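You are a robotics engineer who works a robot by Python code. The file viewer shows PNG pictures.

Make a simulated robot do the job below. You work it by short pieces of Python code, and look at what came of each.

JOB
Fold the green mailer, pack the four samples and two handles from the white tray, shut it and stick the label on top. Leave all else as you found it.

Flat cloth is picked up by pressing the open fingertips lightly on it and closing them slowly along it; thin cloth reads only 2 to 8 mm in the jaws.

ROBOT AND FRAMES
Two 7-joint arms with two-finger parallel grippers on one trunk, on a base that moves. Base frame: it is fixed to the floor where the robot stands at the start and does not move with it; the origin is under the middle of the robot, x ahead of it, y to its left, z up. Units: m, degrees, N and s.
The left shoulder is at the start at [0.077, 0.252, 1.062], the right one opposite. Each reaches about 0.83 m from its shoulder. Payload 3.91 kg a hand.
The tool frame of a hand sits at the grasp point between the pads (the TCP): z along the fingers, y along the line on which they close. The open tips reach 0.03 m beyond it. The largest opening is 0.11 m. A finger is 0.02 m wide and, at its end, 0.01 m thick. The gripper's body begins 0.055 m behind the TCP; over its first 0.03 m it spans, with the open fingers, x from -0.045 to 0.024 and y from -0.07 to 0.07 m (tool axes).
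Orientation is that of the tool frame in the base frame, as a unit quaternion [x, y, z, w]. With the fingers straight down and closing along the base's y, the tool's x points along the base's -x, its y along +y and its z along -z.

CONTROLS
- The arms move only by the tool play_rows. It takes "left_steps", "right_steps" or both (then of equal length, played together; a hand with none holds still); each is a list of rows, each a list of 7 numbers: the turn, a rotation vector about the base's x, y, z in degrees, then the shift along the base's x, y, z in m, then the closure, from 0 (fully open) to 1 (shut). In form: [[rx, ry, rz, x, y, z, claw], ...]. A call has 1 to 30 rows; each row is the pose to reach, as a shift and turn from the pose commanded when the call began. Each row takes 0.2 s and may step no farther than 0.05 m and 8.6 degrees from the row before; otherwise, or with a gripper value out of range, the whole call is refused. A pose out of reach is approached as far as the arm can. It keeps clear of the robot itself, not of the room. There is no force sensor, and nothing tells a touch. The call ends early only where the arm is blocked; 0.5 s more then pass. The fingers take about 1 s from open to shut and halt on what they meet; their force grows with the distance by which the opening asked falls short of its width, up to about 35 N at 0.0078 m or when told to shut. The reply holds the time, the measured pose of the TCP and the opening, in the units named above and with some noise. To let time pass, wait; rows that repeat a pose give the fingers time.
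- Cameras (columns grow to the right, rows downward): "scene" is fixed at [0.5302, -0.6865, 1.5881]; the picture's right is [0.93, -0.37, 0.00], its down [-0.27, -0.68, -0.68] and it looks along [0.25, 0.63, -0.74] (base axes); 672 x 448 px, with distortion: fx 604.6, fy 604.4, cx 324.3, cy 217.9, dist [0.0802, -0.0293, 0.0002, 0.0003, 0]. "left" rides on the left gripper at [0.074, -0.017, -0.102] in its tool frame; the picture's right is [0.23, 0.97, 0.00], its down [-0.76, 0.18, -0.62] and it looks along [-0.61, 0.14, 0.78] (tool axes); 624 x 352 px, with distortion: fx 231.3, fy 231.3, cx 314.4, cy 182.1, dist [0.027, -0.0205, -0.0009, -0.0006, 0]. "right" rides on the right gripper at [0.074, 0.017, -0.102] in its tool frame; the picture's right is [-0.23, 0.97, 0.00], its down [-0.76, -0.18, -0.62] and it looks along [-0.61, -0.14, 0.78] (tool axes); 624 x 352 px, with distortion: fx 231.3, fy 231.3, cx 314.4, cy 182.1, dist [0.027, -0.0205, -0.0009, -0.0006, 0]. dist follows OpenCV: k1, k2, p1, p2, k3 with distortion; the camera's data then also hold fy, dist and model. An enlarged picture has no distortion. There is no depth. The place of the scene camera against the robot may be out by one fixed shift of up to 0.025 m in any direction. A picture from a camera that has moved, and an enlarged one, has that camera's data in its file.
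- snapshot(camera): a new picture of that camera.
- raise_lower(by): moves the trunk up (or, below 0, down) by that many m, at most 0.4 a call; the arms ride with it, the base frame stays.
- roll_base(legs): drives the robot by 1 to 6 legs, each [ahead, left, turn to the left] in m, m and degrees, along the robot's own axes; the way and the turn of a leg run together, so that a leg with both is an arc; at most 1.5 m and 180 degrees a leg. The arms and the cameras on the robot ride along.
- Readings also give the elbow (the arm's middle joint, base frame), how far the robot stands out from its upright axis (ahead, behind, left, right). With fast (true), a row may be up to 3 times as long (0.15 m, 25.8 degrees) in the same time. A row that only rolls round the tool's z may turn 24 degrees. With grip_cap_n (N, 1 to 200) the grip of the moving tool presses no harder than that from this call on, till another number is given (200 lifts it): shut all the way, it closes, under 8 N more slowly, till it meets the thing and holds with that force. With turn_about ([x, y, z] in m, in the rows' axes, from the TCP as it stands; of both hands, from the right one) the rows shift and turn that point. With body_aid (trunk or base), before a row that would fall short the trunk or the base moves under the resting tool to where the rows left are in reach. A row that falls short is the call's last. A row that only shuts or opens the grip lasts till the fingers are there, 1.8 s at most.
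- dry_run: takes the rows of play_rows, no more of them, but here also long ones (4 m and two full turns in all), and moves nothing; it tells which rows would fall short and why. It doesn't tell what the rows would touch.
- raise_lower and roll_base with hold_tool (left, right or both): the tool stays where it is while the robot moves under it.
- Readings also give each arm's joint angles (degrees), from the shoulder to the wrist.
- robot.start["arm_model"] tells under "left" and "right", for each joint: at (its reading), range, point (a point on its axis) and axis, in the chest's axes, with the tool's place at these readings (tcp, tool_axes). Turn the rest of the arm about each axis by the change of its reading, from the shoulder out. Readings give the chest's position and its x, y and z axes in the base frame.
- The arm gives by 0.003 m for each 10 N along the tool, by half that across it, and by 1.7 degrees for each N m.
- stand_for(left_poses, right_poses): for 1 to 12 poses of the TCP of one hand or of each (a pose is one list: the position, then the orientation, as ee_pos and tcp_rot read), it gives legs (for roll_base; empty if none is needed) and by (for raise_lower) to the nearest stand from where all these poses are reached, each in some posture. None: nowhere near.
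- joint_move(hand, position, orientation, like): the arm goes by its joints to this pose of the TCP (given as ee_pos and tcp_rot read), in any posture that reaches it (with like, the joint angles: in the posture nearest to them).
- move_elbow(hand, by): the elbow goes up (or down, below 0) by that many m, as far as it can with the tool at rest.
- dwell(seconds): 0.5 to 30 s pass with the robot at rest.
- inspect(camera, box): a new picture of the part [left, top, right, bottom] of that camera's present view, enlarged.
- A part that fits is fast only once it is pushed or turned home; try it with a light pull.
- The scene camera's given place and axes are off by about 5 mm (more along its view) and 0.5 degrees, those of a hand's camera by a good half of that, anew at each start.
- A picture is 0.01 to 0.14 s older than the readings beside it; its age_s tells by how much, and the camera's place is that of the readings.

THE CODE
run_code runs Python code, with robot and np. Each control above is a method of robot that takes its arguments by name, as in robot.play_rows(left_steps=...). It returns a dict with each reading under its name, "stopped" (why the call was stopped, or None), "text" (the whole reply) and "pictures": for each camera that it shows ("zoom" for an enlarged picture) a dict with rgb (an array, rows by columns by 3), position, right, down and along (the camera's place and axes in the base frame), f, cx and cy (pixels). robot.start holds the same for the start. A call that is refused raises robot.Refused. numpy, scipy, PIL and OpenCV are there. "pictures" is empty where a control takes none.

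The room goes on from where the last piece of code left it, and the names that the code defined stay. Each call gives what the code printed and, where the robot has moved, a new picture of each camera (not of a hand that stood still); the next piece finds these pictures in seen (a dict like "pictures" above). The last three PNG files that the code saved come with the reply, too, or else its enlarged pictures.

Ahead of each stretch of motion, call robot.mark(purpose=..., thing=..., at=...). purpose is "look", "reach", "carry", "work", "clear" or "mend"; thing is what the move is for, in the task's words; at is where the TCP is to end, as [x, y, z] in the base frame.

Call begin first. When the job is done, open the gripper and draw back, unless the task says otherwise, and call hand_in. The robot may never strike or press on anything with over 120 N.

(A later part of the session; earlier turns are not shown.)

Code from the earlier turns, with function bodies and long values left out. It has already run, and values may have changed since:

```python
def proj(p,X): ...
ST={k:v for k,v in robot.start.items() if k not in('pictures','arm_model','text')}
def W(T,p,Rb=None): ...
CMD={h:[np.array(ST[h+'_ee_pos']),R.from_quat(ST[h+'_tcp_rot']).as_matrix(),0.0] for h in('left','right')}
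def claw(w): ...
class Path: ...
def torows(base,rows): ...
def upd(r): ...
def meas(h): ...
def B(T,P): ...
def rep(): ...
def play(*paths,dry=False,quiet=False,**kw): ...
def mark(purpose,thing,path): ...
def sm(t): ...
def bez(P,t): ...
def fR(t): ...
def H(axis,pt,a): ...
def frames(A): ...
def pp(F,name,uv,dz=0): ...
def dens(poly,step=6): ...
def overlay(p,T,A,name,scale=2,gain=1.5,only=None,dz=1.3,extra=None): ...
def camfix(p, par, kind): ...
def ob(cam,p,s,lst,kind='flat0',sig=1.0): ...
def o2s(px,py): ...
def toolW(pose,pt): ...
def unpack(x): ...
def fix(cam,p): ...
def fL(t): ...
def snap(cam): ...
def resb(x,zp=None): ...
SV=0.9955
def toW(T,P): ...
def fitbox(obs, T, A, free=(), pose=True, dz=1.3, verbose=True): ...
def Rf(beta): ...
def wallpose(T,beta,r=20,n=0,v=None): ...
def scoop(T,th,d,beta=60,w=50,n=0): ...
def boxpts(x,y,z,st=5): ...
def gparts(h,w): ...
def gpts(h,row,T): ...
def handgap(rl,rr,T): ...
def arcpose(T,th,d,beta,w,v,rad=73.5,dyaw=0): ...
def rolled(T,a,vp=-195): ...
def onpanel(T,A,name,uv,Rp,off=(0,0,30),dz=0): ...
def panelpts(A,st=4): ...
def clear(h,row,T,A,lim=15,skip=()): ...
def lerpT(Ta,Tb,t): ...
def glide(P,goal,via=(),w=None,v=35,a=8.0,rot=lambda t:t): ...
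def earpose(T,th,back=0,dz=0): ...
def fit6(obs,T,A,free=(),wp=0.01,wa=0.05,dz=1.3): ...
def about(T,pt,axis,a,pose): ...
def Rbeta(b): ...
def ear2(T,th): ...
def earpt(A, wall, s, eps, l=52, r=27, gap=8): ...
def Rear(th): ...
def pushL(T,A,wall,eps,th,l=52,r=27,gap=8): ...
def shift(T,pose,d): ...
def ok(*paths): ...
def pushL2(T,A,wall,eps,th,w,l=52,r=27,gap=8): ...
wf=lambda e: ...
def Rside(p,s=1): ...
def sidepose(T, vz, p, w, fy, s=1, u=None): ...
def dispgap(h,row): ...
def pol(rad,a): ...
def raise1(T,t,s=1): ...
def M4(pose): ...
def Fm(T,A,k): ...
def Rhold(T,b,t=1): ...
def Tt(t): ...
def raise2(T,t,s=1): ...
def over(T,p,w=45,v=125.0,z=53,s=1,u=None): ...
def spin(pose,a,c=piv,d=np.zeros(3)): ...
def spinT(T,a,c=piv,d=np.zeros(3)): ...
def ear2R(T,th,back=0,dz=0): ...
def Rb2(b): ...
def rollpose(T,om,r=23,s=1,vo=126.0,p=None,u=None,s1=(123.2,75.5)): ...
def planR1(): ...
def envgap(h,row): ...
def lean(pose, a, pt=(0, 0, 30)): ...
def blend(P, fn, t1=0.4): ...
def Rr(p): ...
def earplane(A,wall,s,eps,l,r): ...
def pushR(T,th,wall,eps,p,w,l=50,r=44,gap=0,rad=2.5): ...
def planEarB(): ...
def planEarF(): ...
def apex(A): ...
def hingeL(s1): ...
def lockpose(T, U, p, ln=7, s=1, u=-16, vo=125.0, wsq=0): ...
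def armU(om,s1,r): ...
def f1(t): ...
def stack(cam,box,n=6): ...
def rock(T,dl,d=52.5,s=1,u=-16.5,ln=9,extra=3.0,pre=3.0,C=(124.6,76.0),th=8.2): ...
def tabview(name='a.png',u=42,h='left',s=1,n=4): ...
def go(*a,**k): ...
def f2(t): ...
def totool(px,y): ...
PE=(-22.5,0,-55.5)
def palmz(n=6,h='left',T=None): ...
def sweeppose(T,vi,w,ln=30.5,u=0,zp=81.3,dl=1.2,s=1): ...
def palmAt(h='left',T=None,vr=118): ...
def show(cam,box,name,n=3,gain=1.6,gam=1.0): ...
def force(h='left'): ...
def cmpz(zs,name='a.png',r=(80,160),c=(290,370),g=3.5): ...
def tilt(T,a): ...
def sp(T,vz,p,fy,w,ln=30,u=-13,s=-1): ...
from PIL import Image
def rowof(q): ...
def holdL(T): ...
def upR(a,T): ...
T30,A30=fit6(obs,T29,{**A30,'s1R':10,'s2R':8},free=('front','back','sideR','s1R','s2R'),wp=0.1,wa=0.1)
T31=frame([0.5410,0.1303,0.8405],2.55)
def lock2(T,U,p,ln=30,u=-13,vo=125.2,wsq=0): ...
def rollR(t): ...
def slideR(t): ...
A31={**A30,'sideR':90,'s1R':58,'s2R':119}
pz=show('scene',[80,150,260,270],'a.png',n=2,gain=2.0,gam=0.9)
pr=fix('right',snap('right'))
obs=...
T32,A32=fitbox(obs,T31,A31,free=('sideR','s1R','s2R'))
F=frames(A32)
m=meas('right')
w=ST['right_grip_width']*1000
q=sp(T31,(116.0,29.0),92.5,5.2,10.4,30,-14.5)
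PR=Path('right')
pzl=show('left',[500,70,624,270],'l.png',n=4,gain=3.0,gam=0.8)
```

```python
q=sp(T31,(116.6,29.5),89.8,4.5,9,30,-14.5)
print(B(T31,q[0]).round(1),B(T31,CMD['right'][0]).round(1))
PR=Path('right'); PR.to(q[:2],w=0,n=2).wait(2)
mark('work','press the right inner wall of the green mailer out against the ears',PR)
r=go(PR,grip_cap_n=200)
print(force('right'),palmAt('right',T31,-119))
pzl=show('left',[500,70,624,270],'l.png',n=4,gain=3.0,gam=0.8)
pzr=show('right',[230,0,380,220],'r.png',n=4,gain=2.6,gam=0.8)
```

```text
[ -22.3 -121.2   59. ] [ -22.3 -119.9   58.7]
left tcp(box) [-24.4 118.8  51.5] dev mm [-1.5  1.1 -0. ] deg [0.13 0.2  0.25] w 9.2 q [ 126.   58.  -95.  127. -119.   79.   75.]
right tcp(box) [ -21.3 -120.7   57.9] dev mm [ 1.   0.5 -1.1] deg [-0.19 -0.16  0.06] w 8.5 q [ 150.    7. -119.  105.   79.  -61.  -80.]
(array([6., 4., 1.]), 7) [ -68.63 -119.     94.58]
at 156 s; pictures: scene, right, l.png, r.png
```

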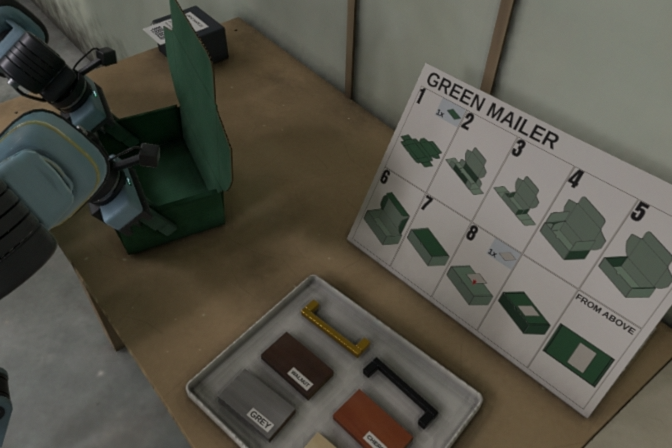

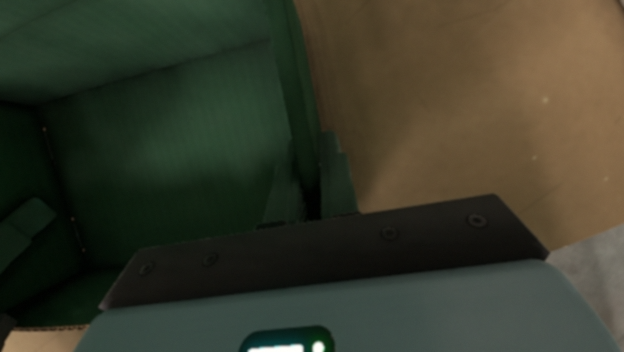

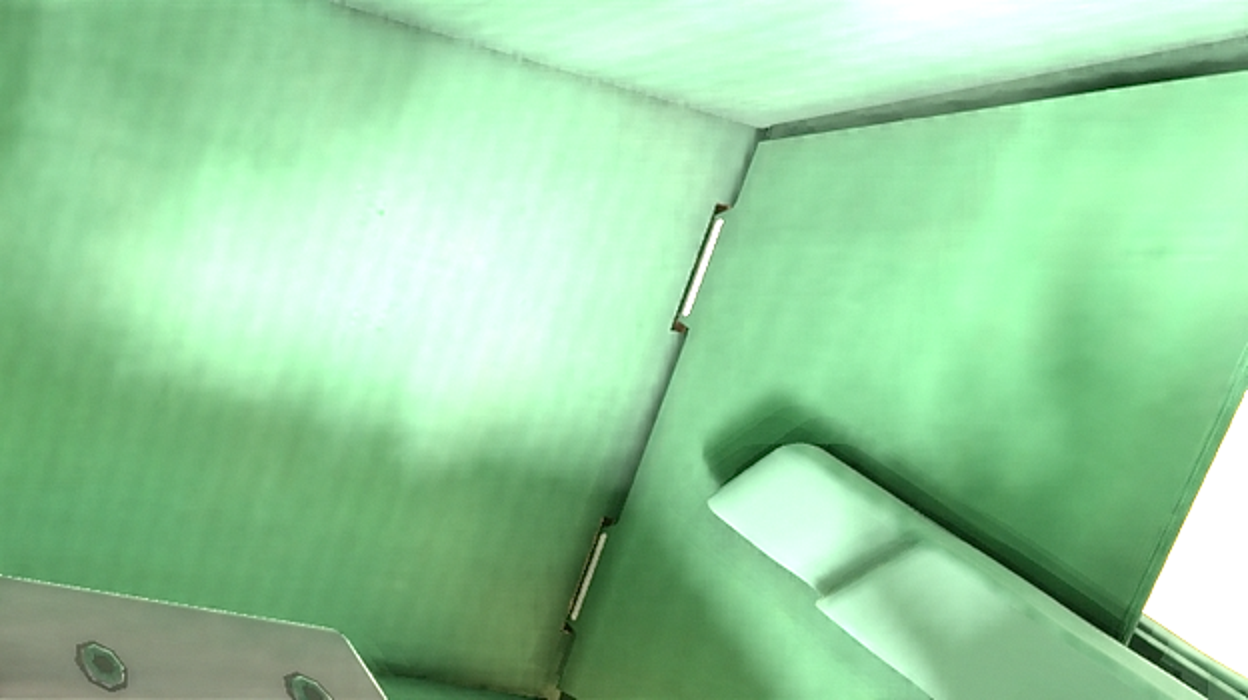

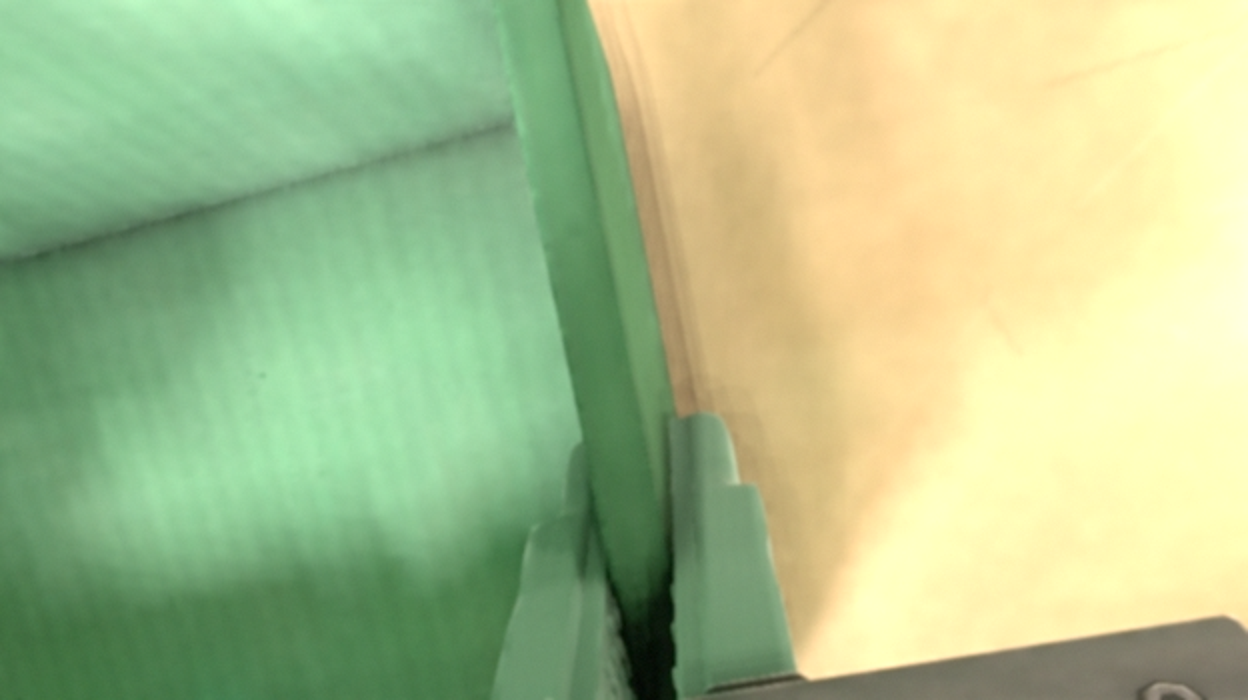

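```python
q0=sp(T31,(116.3,29.5),90.0,4.3,8.6,30,-15.0)
def pressR(d):
    f=np.clip((d-13)/21,0,1.3)
    q=lean(q0[:2],1.5*f,PE); return shift(T31,q,[5*f,0,-d])
PR=Path('right')
for d in (2,9,16,22,27,31,34.5): PR.add(*pressR(d),1.0)
PR.wait(1)
mark('work','press the right tabs of the green mailer into their slots',PR)
r=go(PR,grip_cap_n=10)
print(force('right'),palmAt('right',T31,-119))
pzl=show('left',[500,70,624,270],'l.png',n=4,gain=3.0,gam=0.8)
pz=show('scene',[80,150,260,270],'a.png',n=2,gain=2.0,gam=0.9)
```

```text
left tcp(box) [-26.2 120.2  51.4] dev mm [-3.3  2.5 -0.1] deg [ 0.39 -0.03  0.56] w 9.2 q [ 125.   58.  -95.  127. -119.   79.   75.]
right tcp(box) [ -20.1 -119.9   41. ] dev mm [-3.3  0.7 15.2] deg [0.42 1.62 0.3 ] w 9.7 q [ 148.    6. -120.  104.   76.  -60.  -79.]
(array([ 4.,  5., 63.]), 63) [ -67.24 -119.     77.89]
at 157 s; pictures: scene, right, l.png, a.png
```

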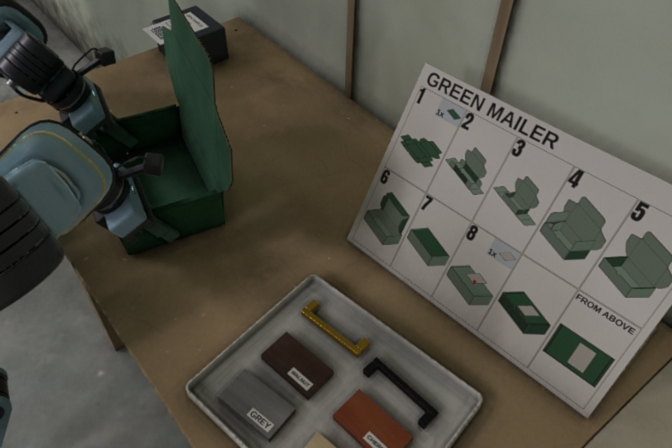

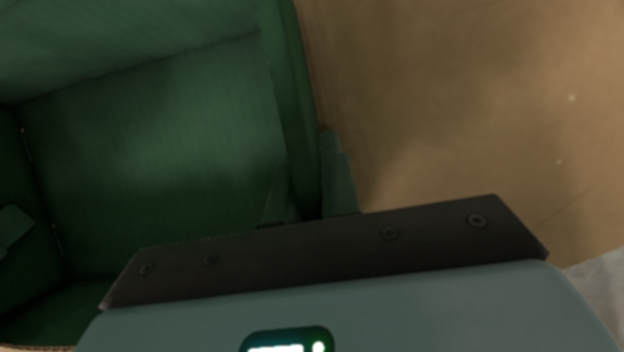

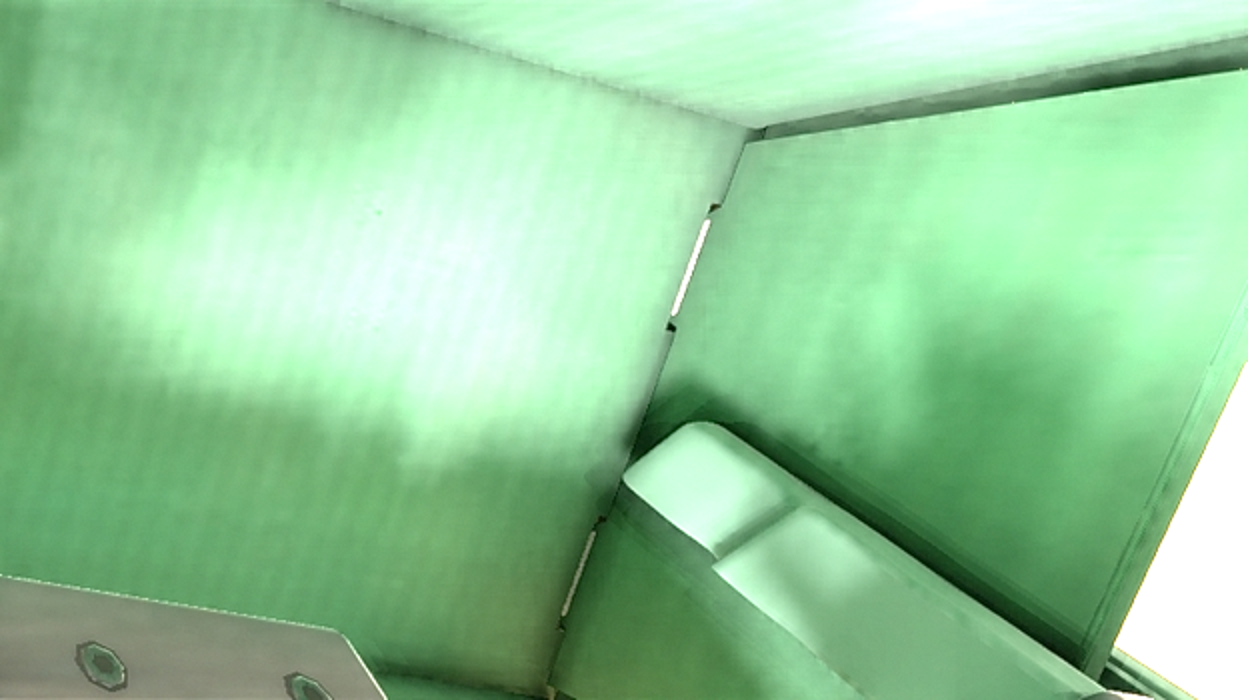

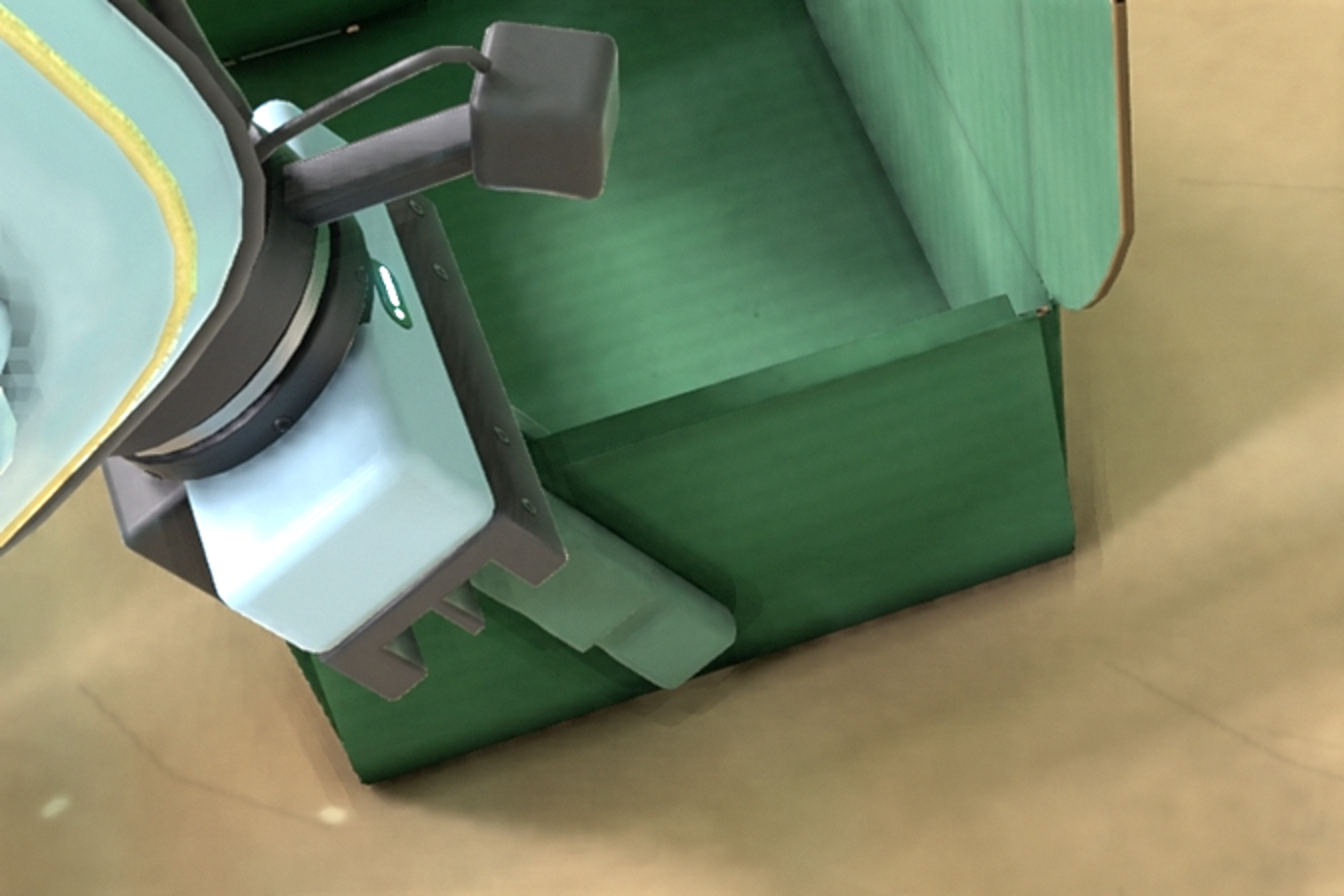

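```python
def tabpic(h,s,u,T,n=6,hw=30):
    p=fix(h,snap(h)); c=proj(p,W(T,[u,s*116,3])[None])[0]
    cx=np.clip(c[0],52,624-52); box=[cx-52,c[1]-29.3,cx+52,c[1]+29.3]
    im,pE=stack(h,box,n); g=np.clip((im/np.percentile(im,97))**0.8*230,0,255).astype(np.uint8); return g,pE
gR,pR_=tabpic('left',-1,42,T31); gL,pL_=tabpic('right',1,42,T31)
Image.fromarray(gR).resize((1248,704),Image.BICUBIC).save('a.png'); Image.fromarray(gL[:,::-1]).resize((1248,704),Image.BICUBIC).save('b.png')
print(B(T31,pR_['position']),B(T31,pL_['position']))
print([palmAt('right',T31,-119)[2] for _ in range(3) if snap('right')])
```

```text
[-11.9582 134.2111 177.6797] [  -7.3934 -137.1156  168.4103]
[np.float64(77.89), np.float64(77.89), np.float64(77.89)]
at 157 s; pictures: a.png, b.png
```

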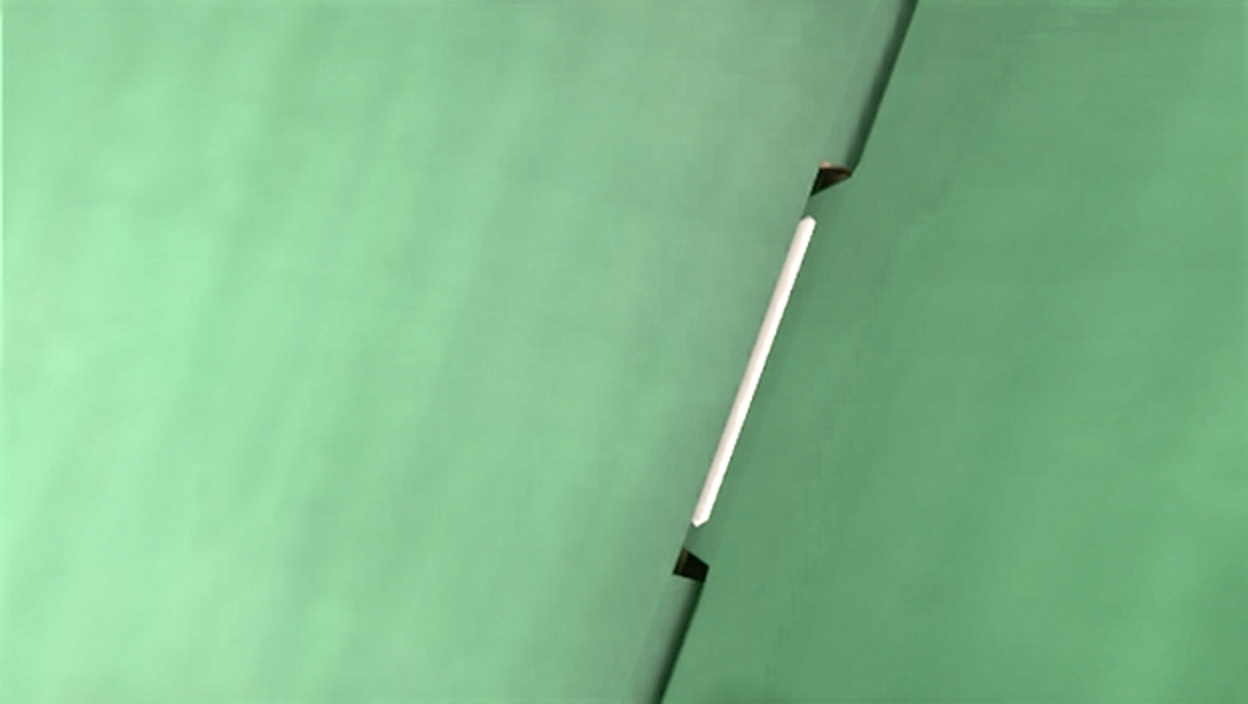

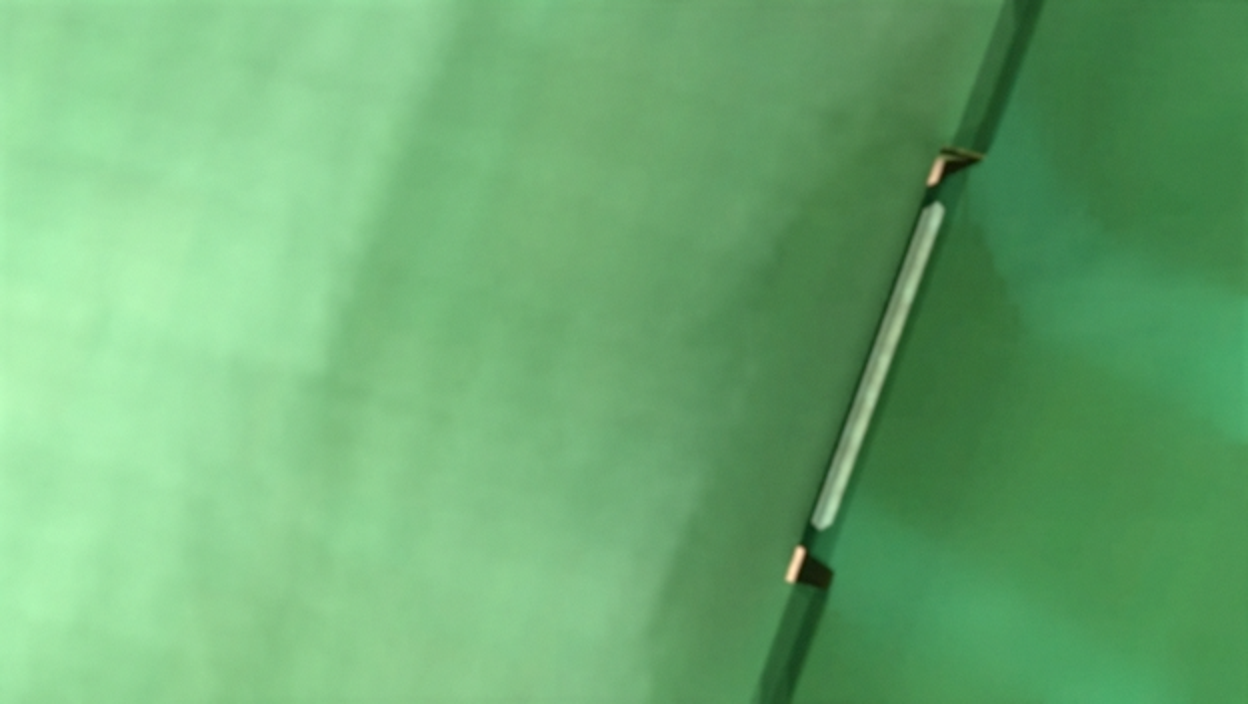

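```python
gR0=gR.copy()
PR=Path('right')
for d in (37,39.5): PR.add(*pressR(d),1.0)
PR.wait(1)
mark('work','press the right tabs of the green mailer into their slots',PR)
r=go(PR)
print(force('right'),palmAt('right',T31,-119))
gR,pR_=tabpic('left',-1,42,T31)
Image.fromarray(gR).resize((1248,704),Image.BICUBIC).save('a.png')
```

```text
left tcp(box) [-26.6 120.2  51.7] dev mm [-3.7  2.5  0.2] deg [ 0.39 -0.03  0.56] w 9.2 q [ 125.   58.  -95.  127. -119.   79.   75.]
right tcp(box) [ -20.8 -119.8   39.7] dev mm [-5.4  0.8 18.6] deg [0.6  2.08 0.11] w 9.6 q [ 147.    6. -120.  104.   76.  -60.  -80.]
(array([-4.,  6., 74.]), 74) [ -67.87 -119.     76.68]
at 158 s; pictures: scene, a.png
```

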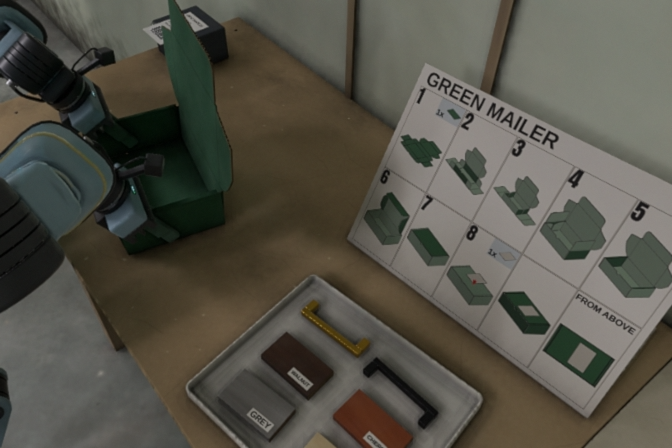

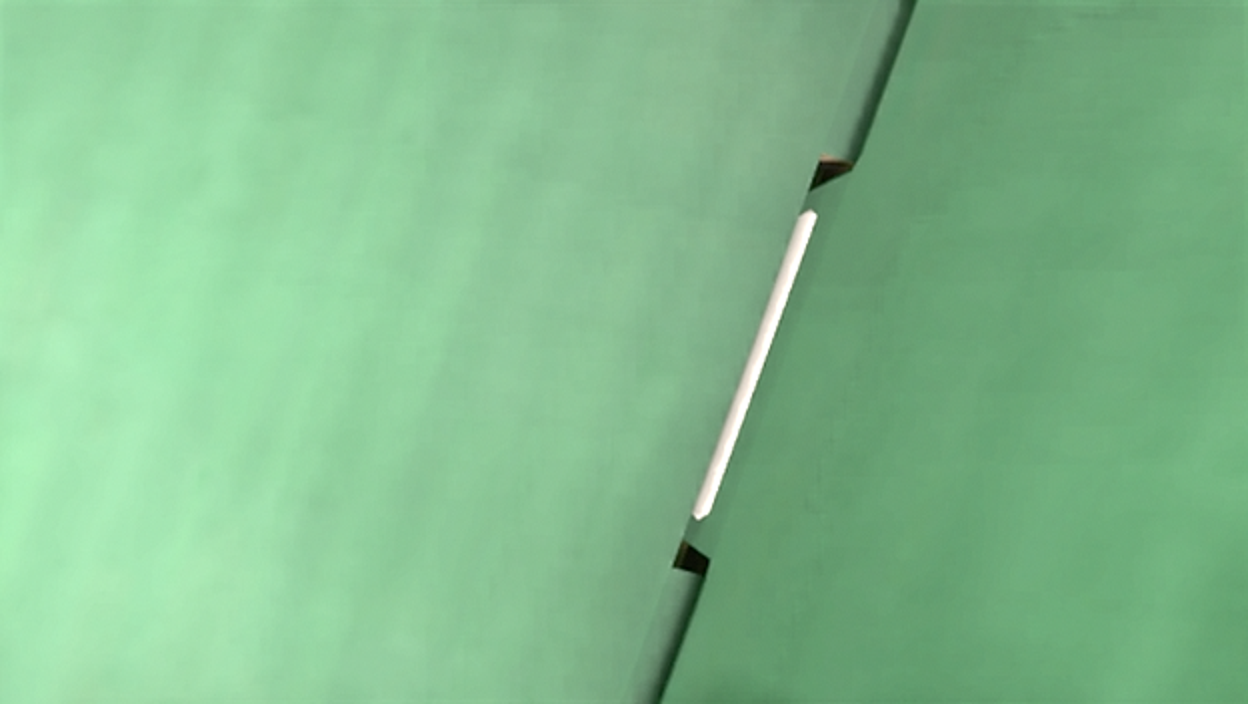

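```python
PR=Path('right')
PR.add(*pressR(39.5),claw(17)).add(*pressR(36),claw(24)).add(*pressR(22),claw(25)).add(*pressR(6),claw(25))
mark('clear','right side wall of the green mailer',PR)
r=go(PR)
print(force('right'),palmAt('right',T31,-119))
gR,pR_=tabpic('left',-1,42,T31)
Image.fromarray(gR).resize((1248,704),Image.BICUBIC).save('a.png')
pzl=show('left',[500,70,624,270],'l.png',n=4,gain=3.0,gam=0.8)
pz=show('scene',[80,150,260,270],'b.png',n=2,gain=2.0,gam=0.9)
```

```text
left tcp(box) [-23.8 118.7  51.6] dev mm [-0.9  1.   0.1] deg [ 0.26 -0.02  0.17] w 9.2 q [ 126.   58.  -95.  127. -119.   79.   75.]
right tcp(box) [ -21.8 -118.9   52.9] dev mm [ 1.   1.7 -0.1] deg [-0.09  0.21  0.03] w 24.7 q [ 149.    7. -119.  105.   78.  -62.  -80.]
(array([ 7., 11.,  5.]), 14) [ -68.92 -119.     89.88]
at 160 s; pictures: scene, right, a.png, l.png, b.png
```

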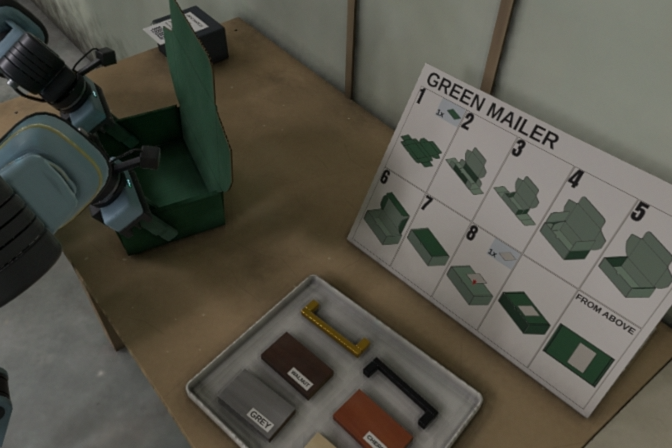

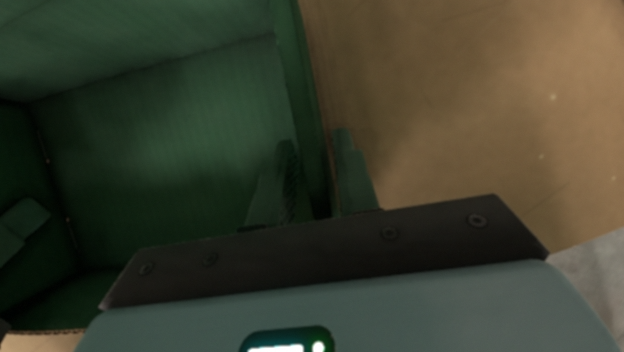

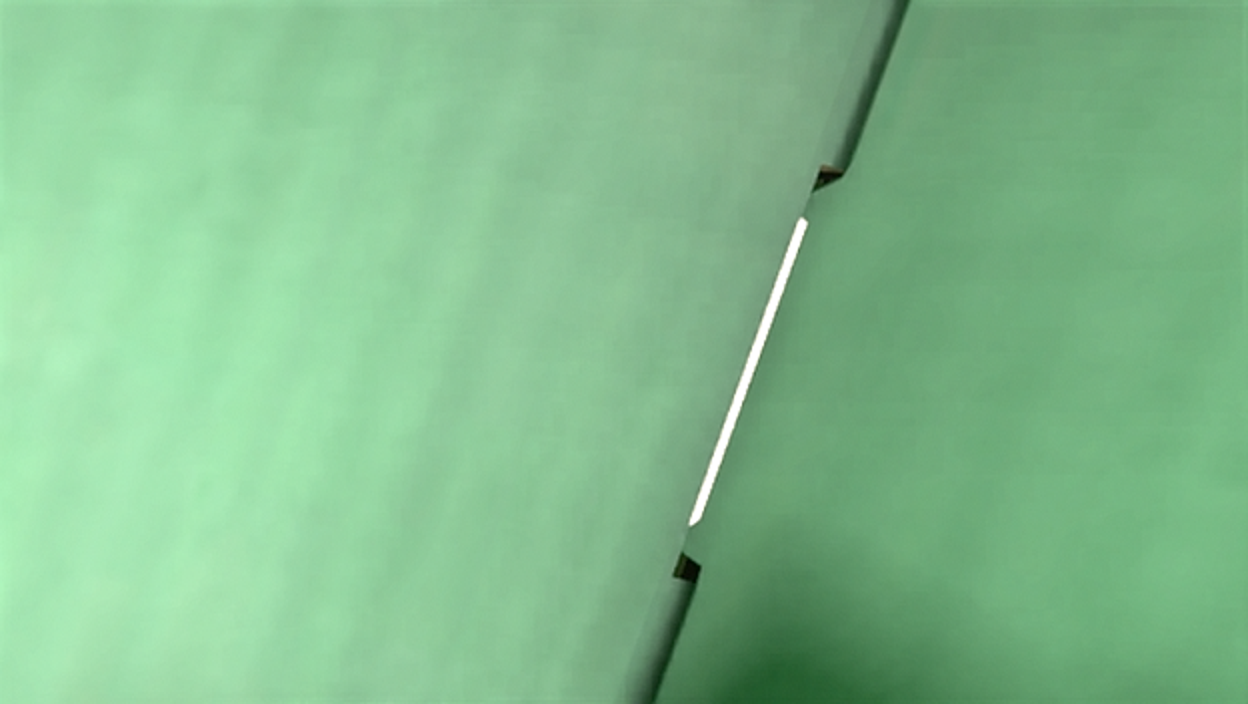

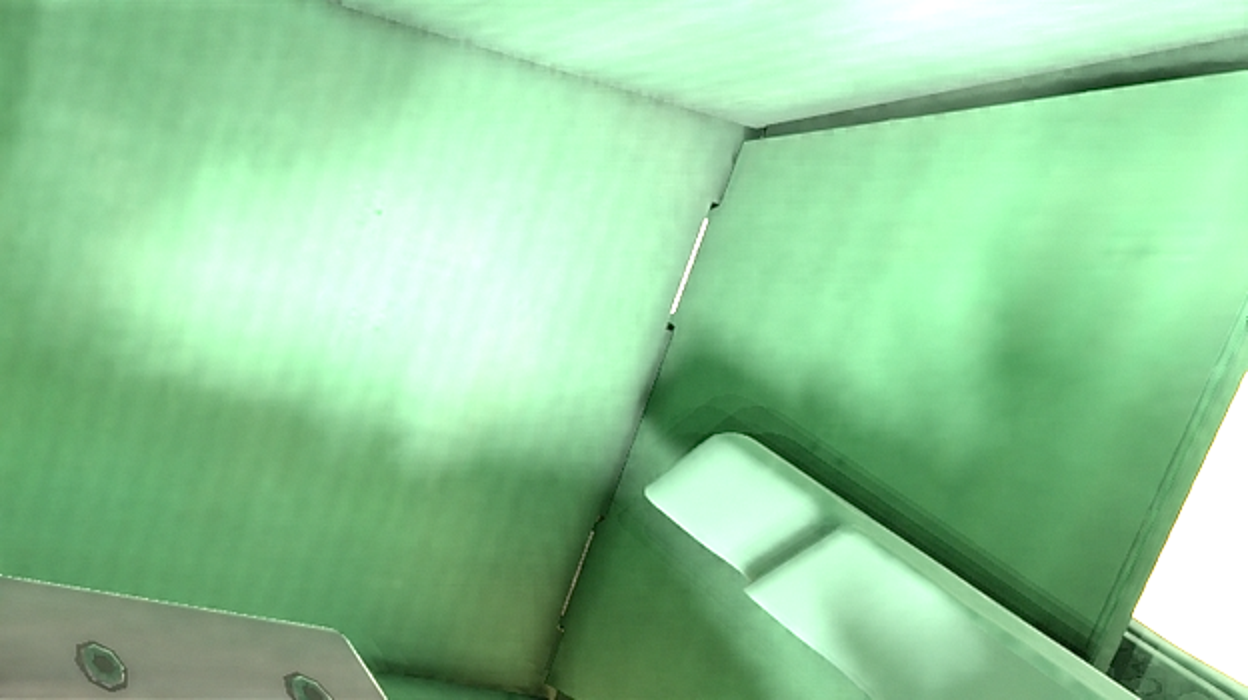

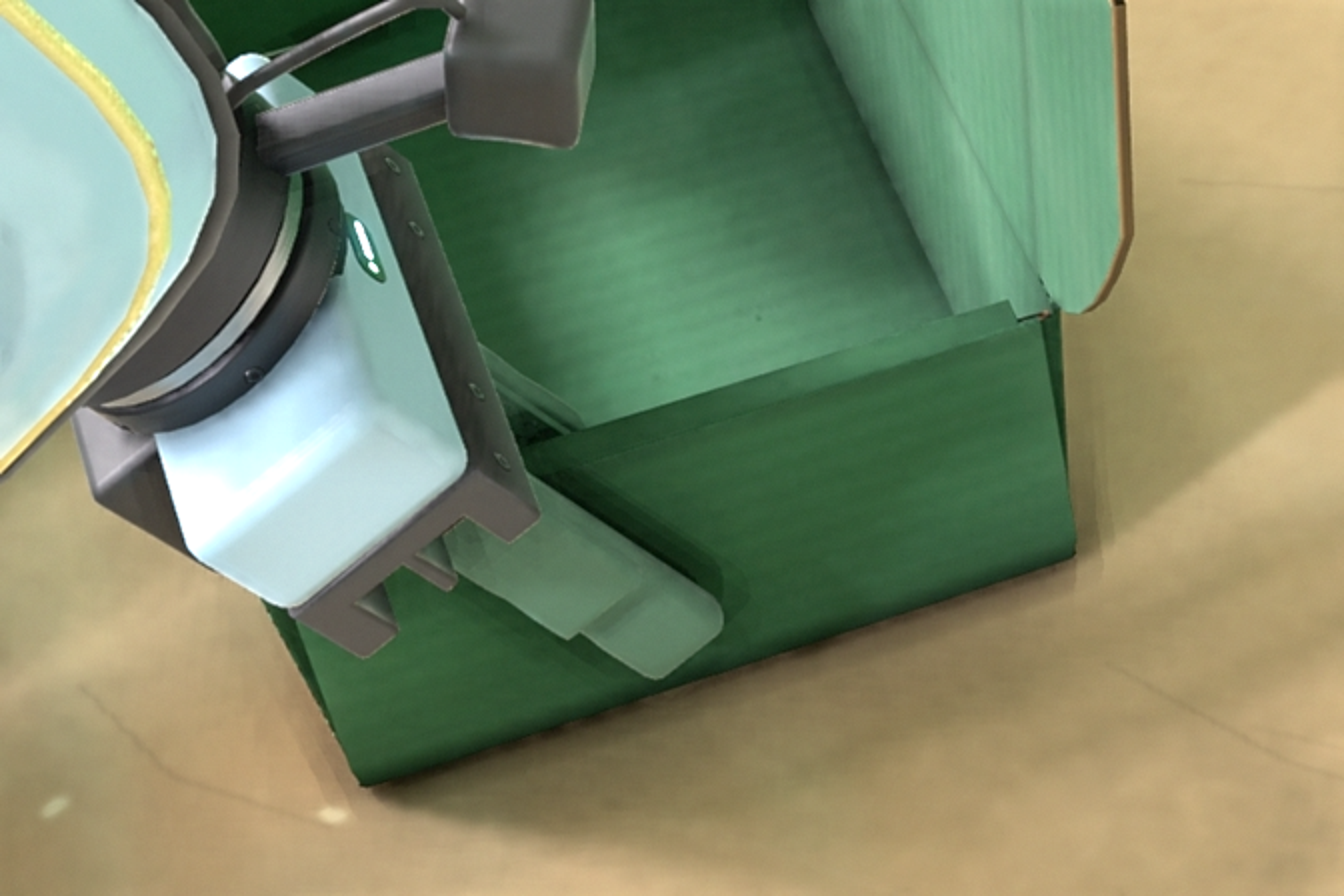

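```python
def zpic(h,pt,T,n=6,hw=52,pc=97):
    p=fix(h,snap(h)); c=proj(p,W(T,pt)[None])[0]; H_,W_=p['rgb'].shape[:2]; hh=hw*H_/W_
    cx=np.clip(c[0],hw,W_-hw); cy=np.clip(c[1],hh,H_-hh)
    im,pE=stack(h,[cx-hw,cy-hh,cx+hw,cy+hh],n); g=np.clip((im/np.percentile(im,pc))**0.8*230,0,255).astype(np.uint8); return g,pE
g1,_=zpic('left',[-42,-116,3],T31); g2,_=zpic('right',[-42,116,3],T31); g3,_=zpic('left',[42,-116,3],T31); g4,_=zpic('right',[42,116,3],T31)
Image.fromarray(np.vstack([np.hstack([g3,g4[:,::-1]]),np.hstack([g1,g2[:,::-1]])])).save('a.png')
g5,p5=zpic('scene',[76,-120,75],T31,hw=56); Image.fromarray(g5[112:336,168:504]).resize((1344,896),Image.BICUBIC).save('b.png')
g6,p6=zpic('scene',[70,120,75],T31,hw=56); Image.fromarray(g6[112:336,168:504]).resize((1344,896),Image.BICUBIC).save('c.png')
```

```text
at 160 s; pictures: a.png, b.png, c.png
```

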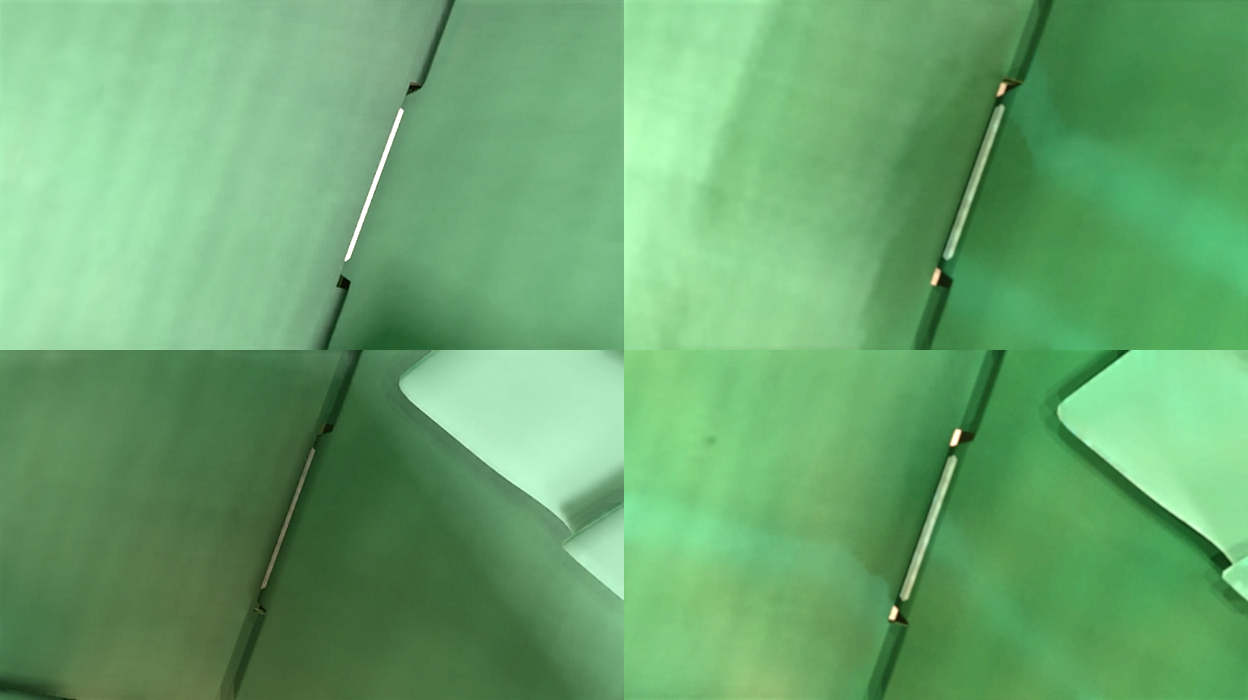

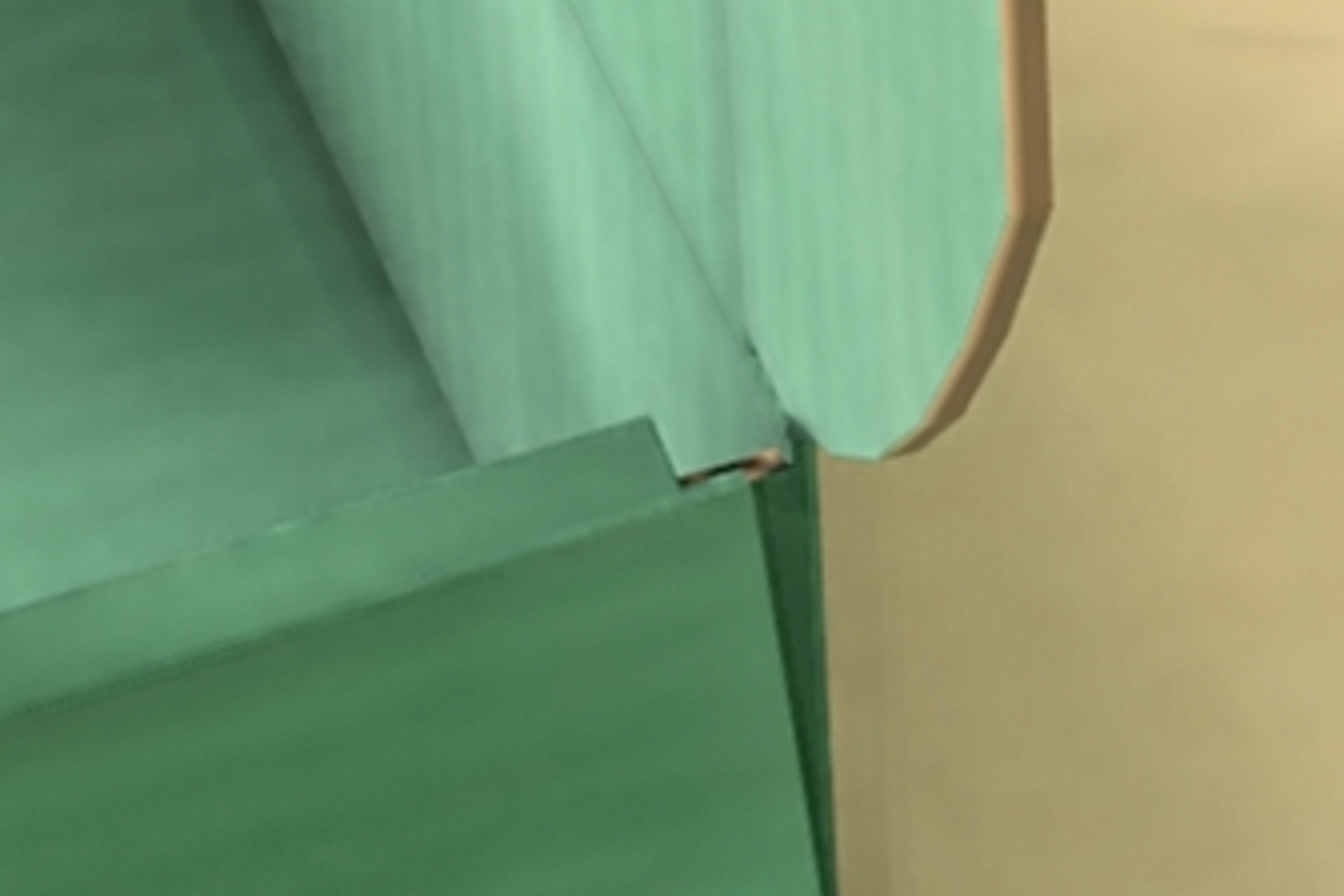

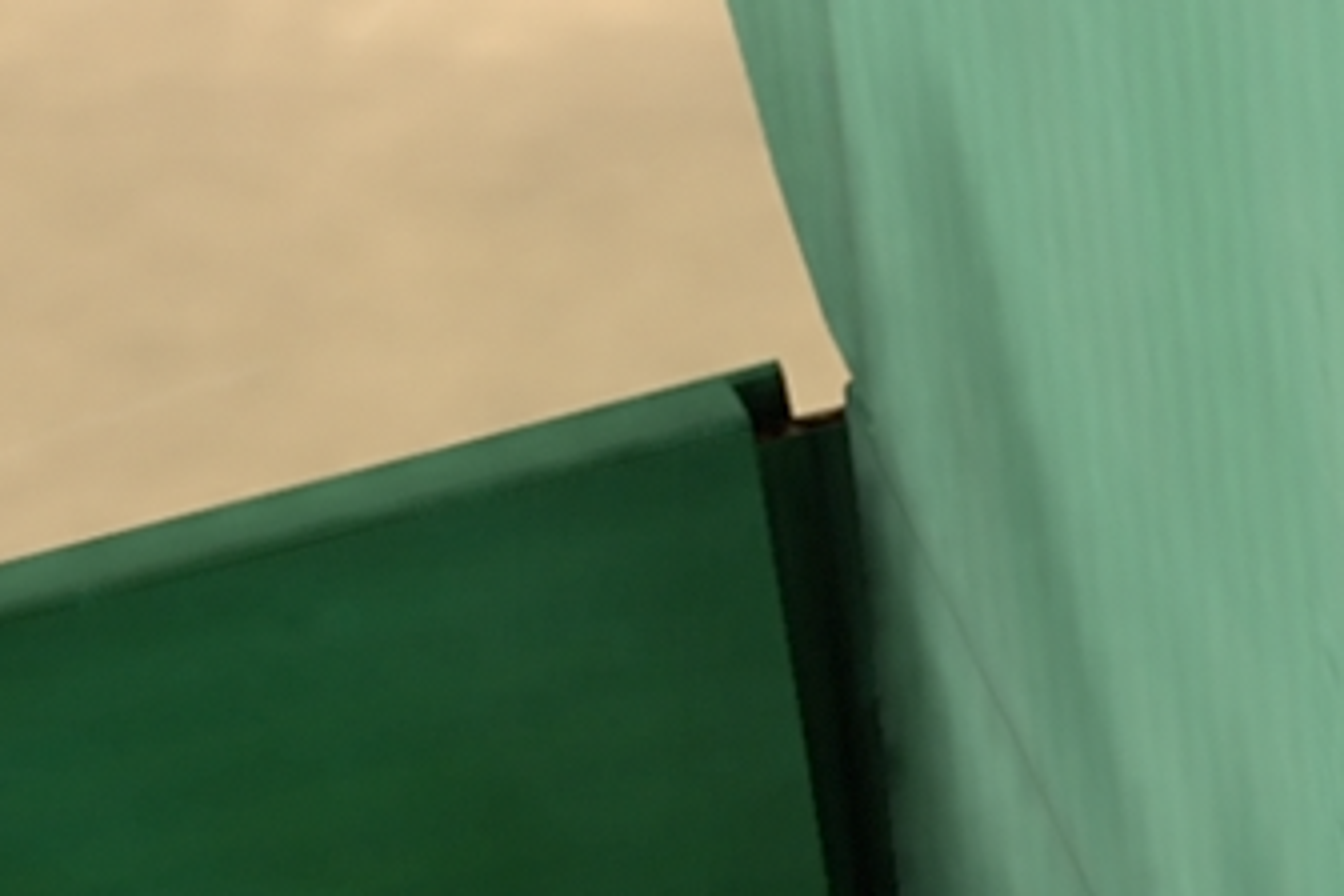

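```python
pA=show('scene',[205,290,385,410],'a.png',n=3,gain=1.6,gam=0.9)
pB=show('scene',[280,328,460,448],'b.png',n=3,gain=1.9,gam=0.8)
pC=show('scene',[180,328,360,448],'c.png',n=3,gain=1.6,gam=0.9)
for k in ['trunk travel left (down, up)','robot x, y, heading','stands out','chest position']: print(k,ST[k])
```

```text
trunk travel left (down, up) [-0.325, 0.189]
robot x, y, heading [0.0003, -0.0007, 0.1]
stands out [0.556, 0.312, 0.584, 0.334]
chest position [0.0604, -0.0009, 1.0726]
at 160 s; pictures: a.png, b.png, c.png
```

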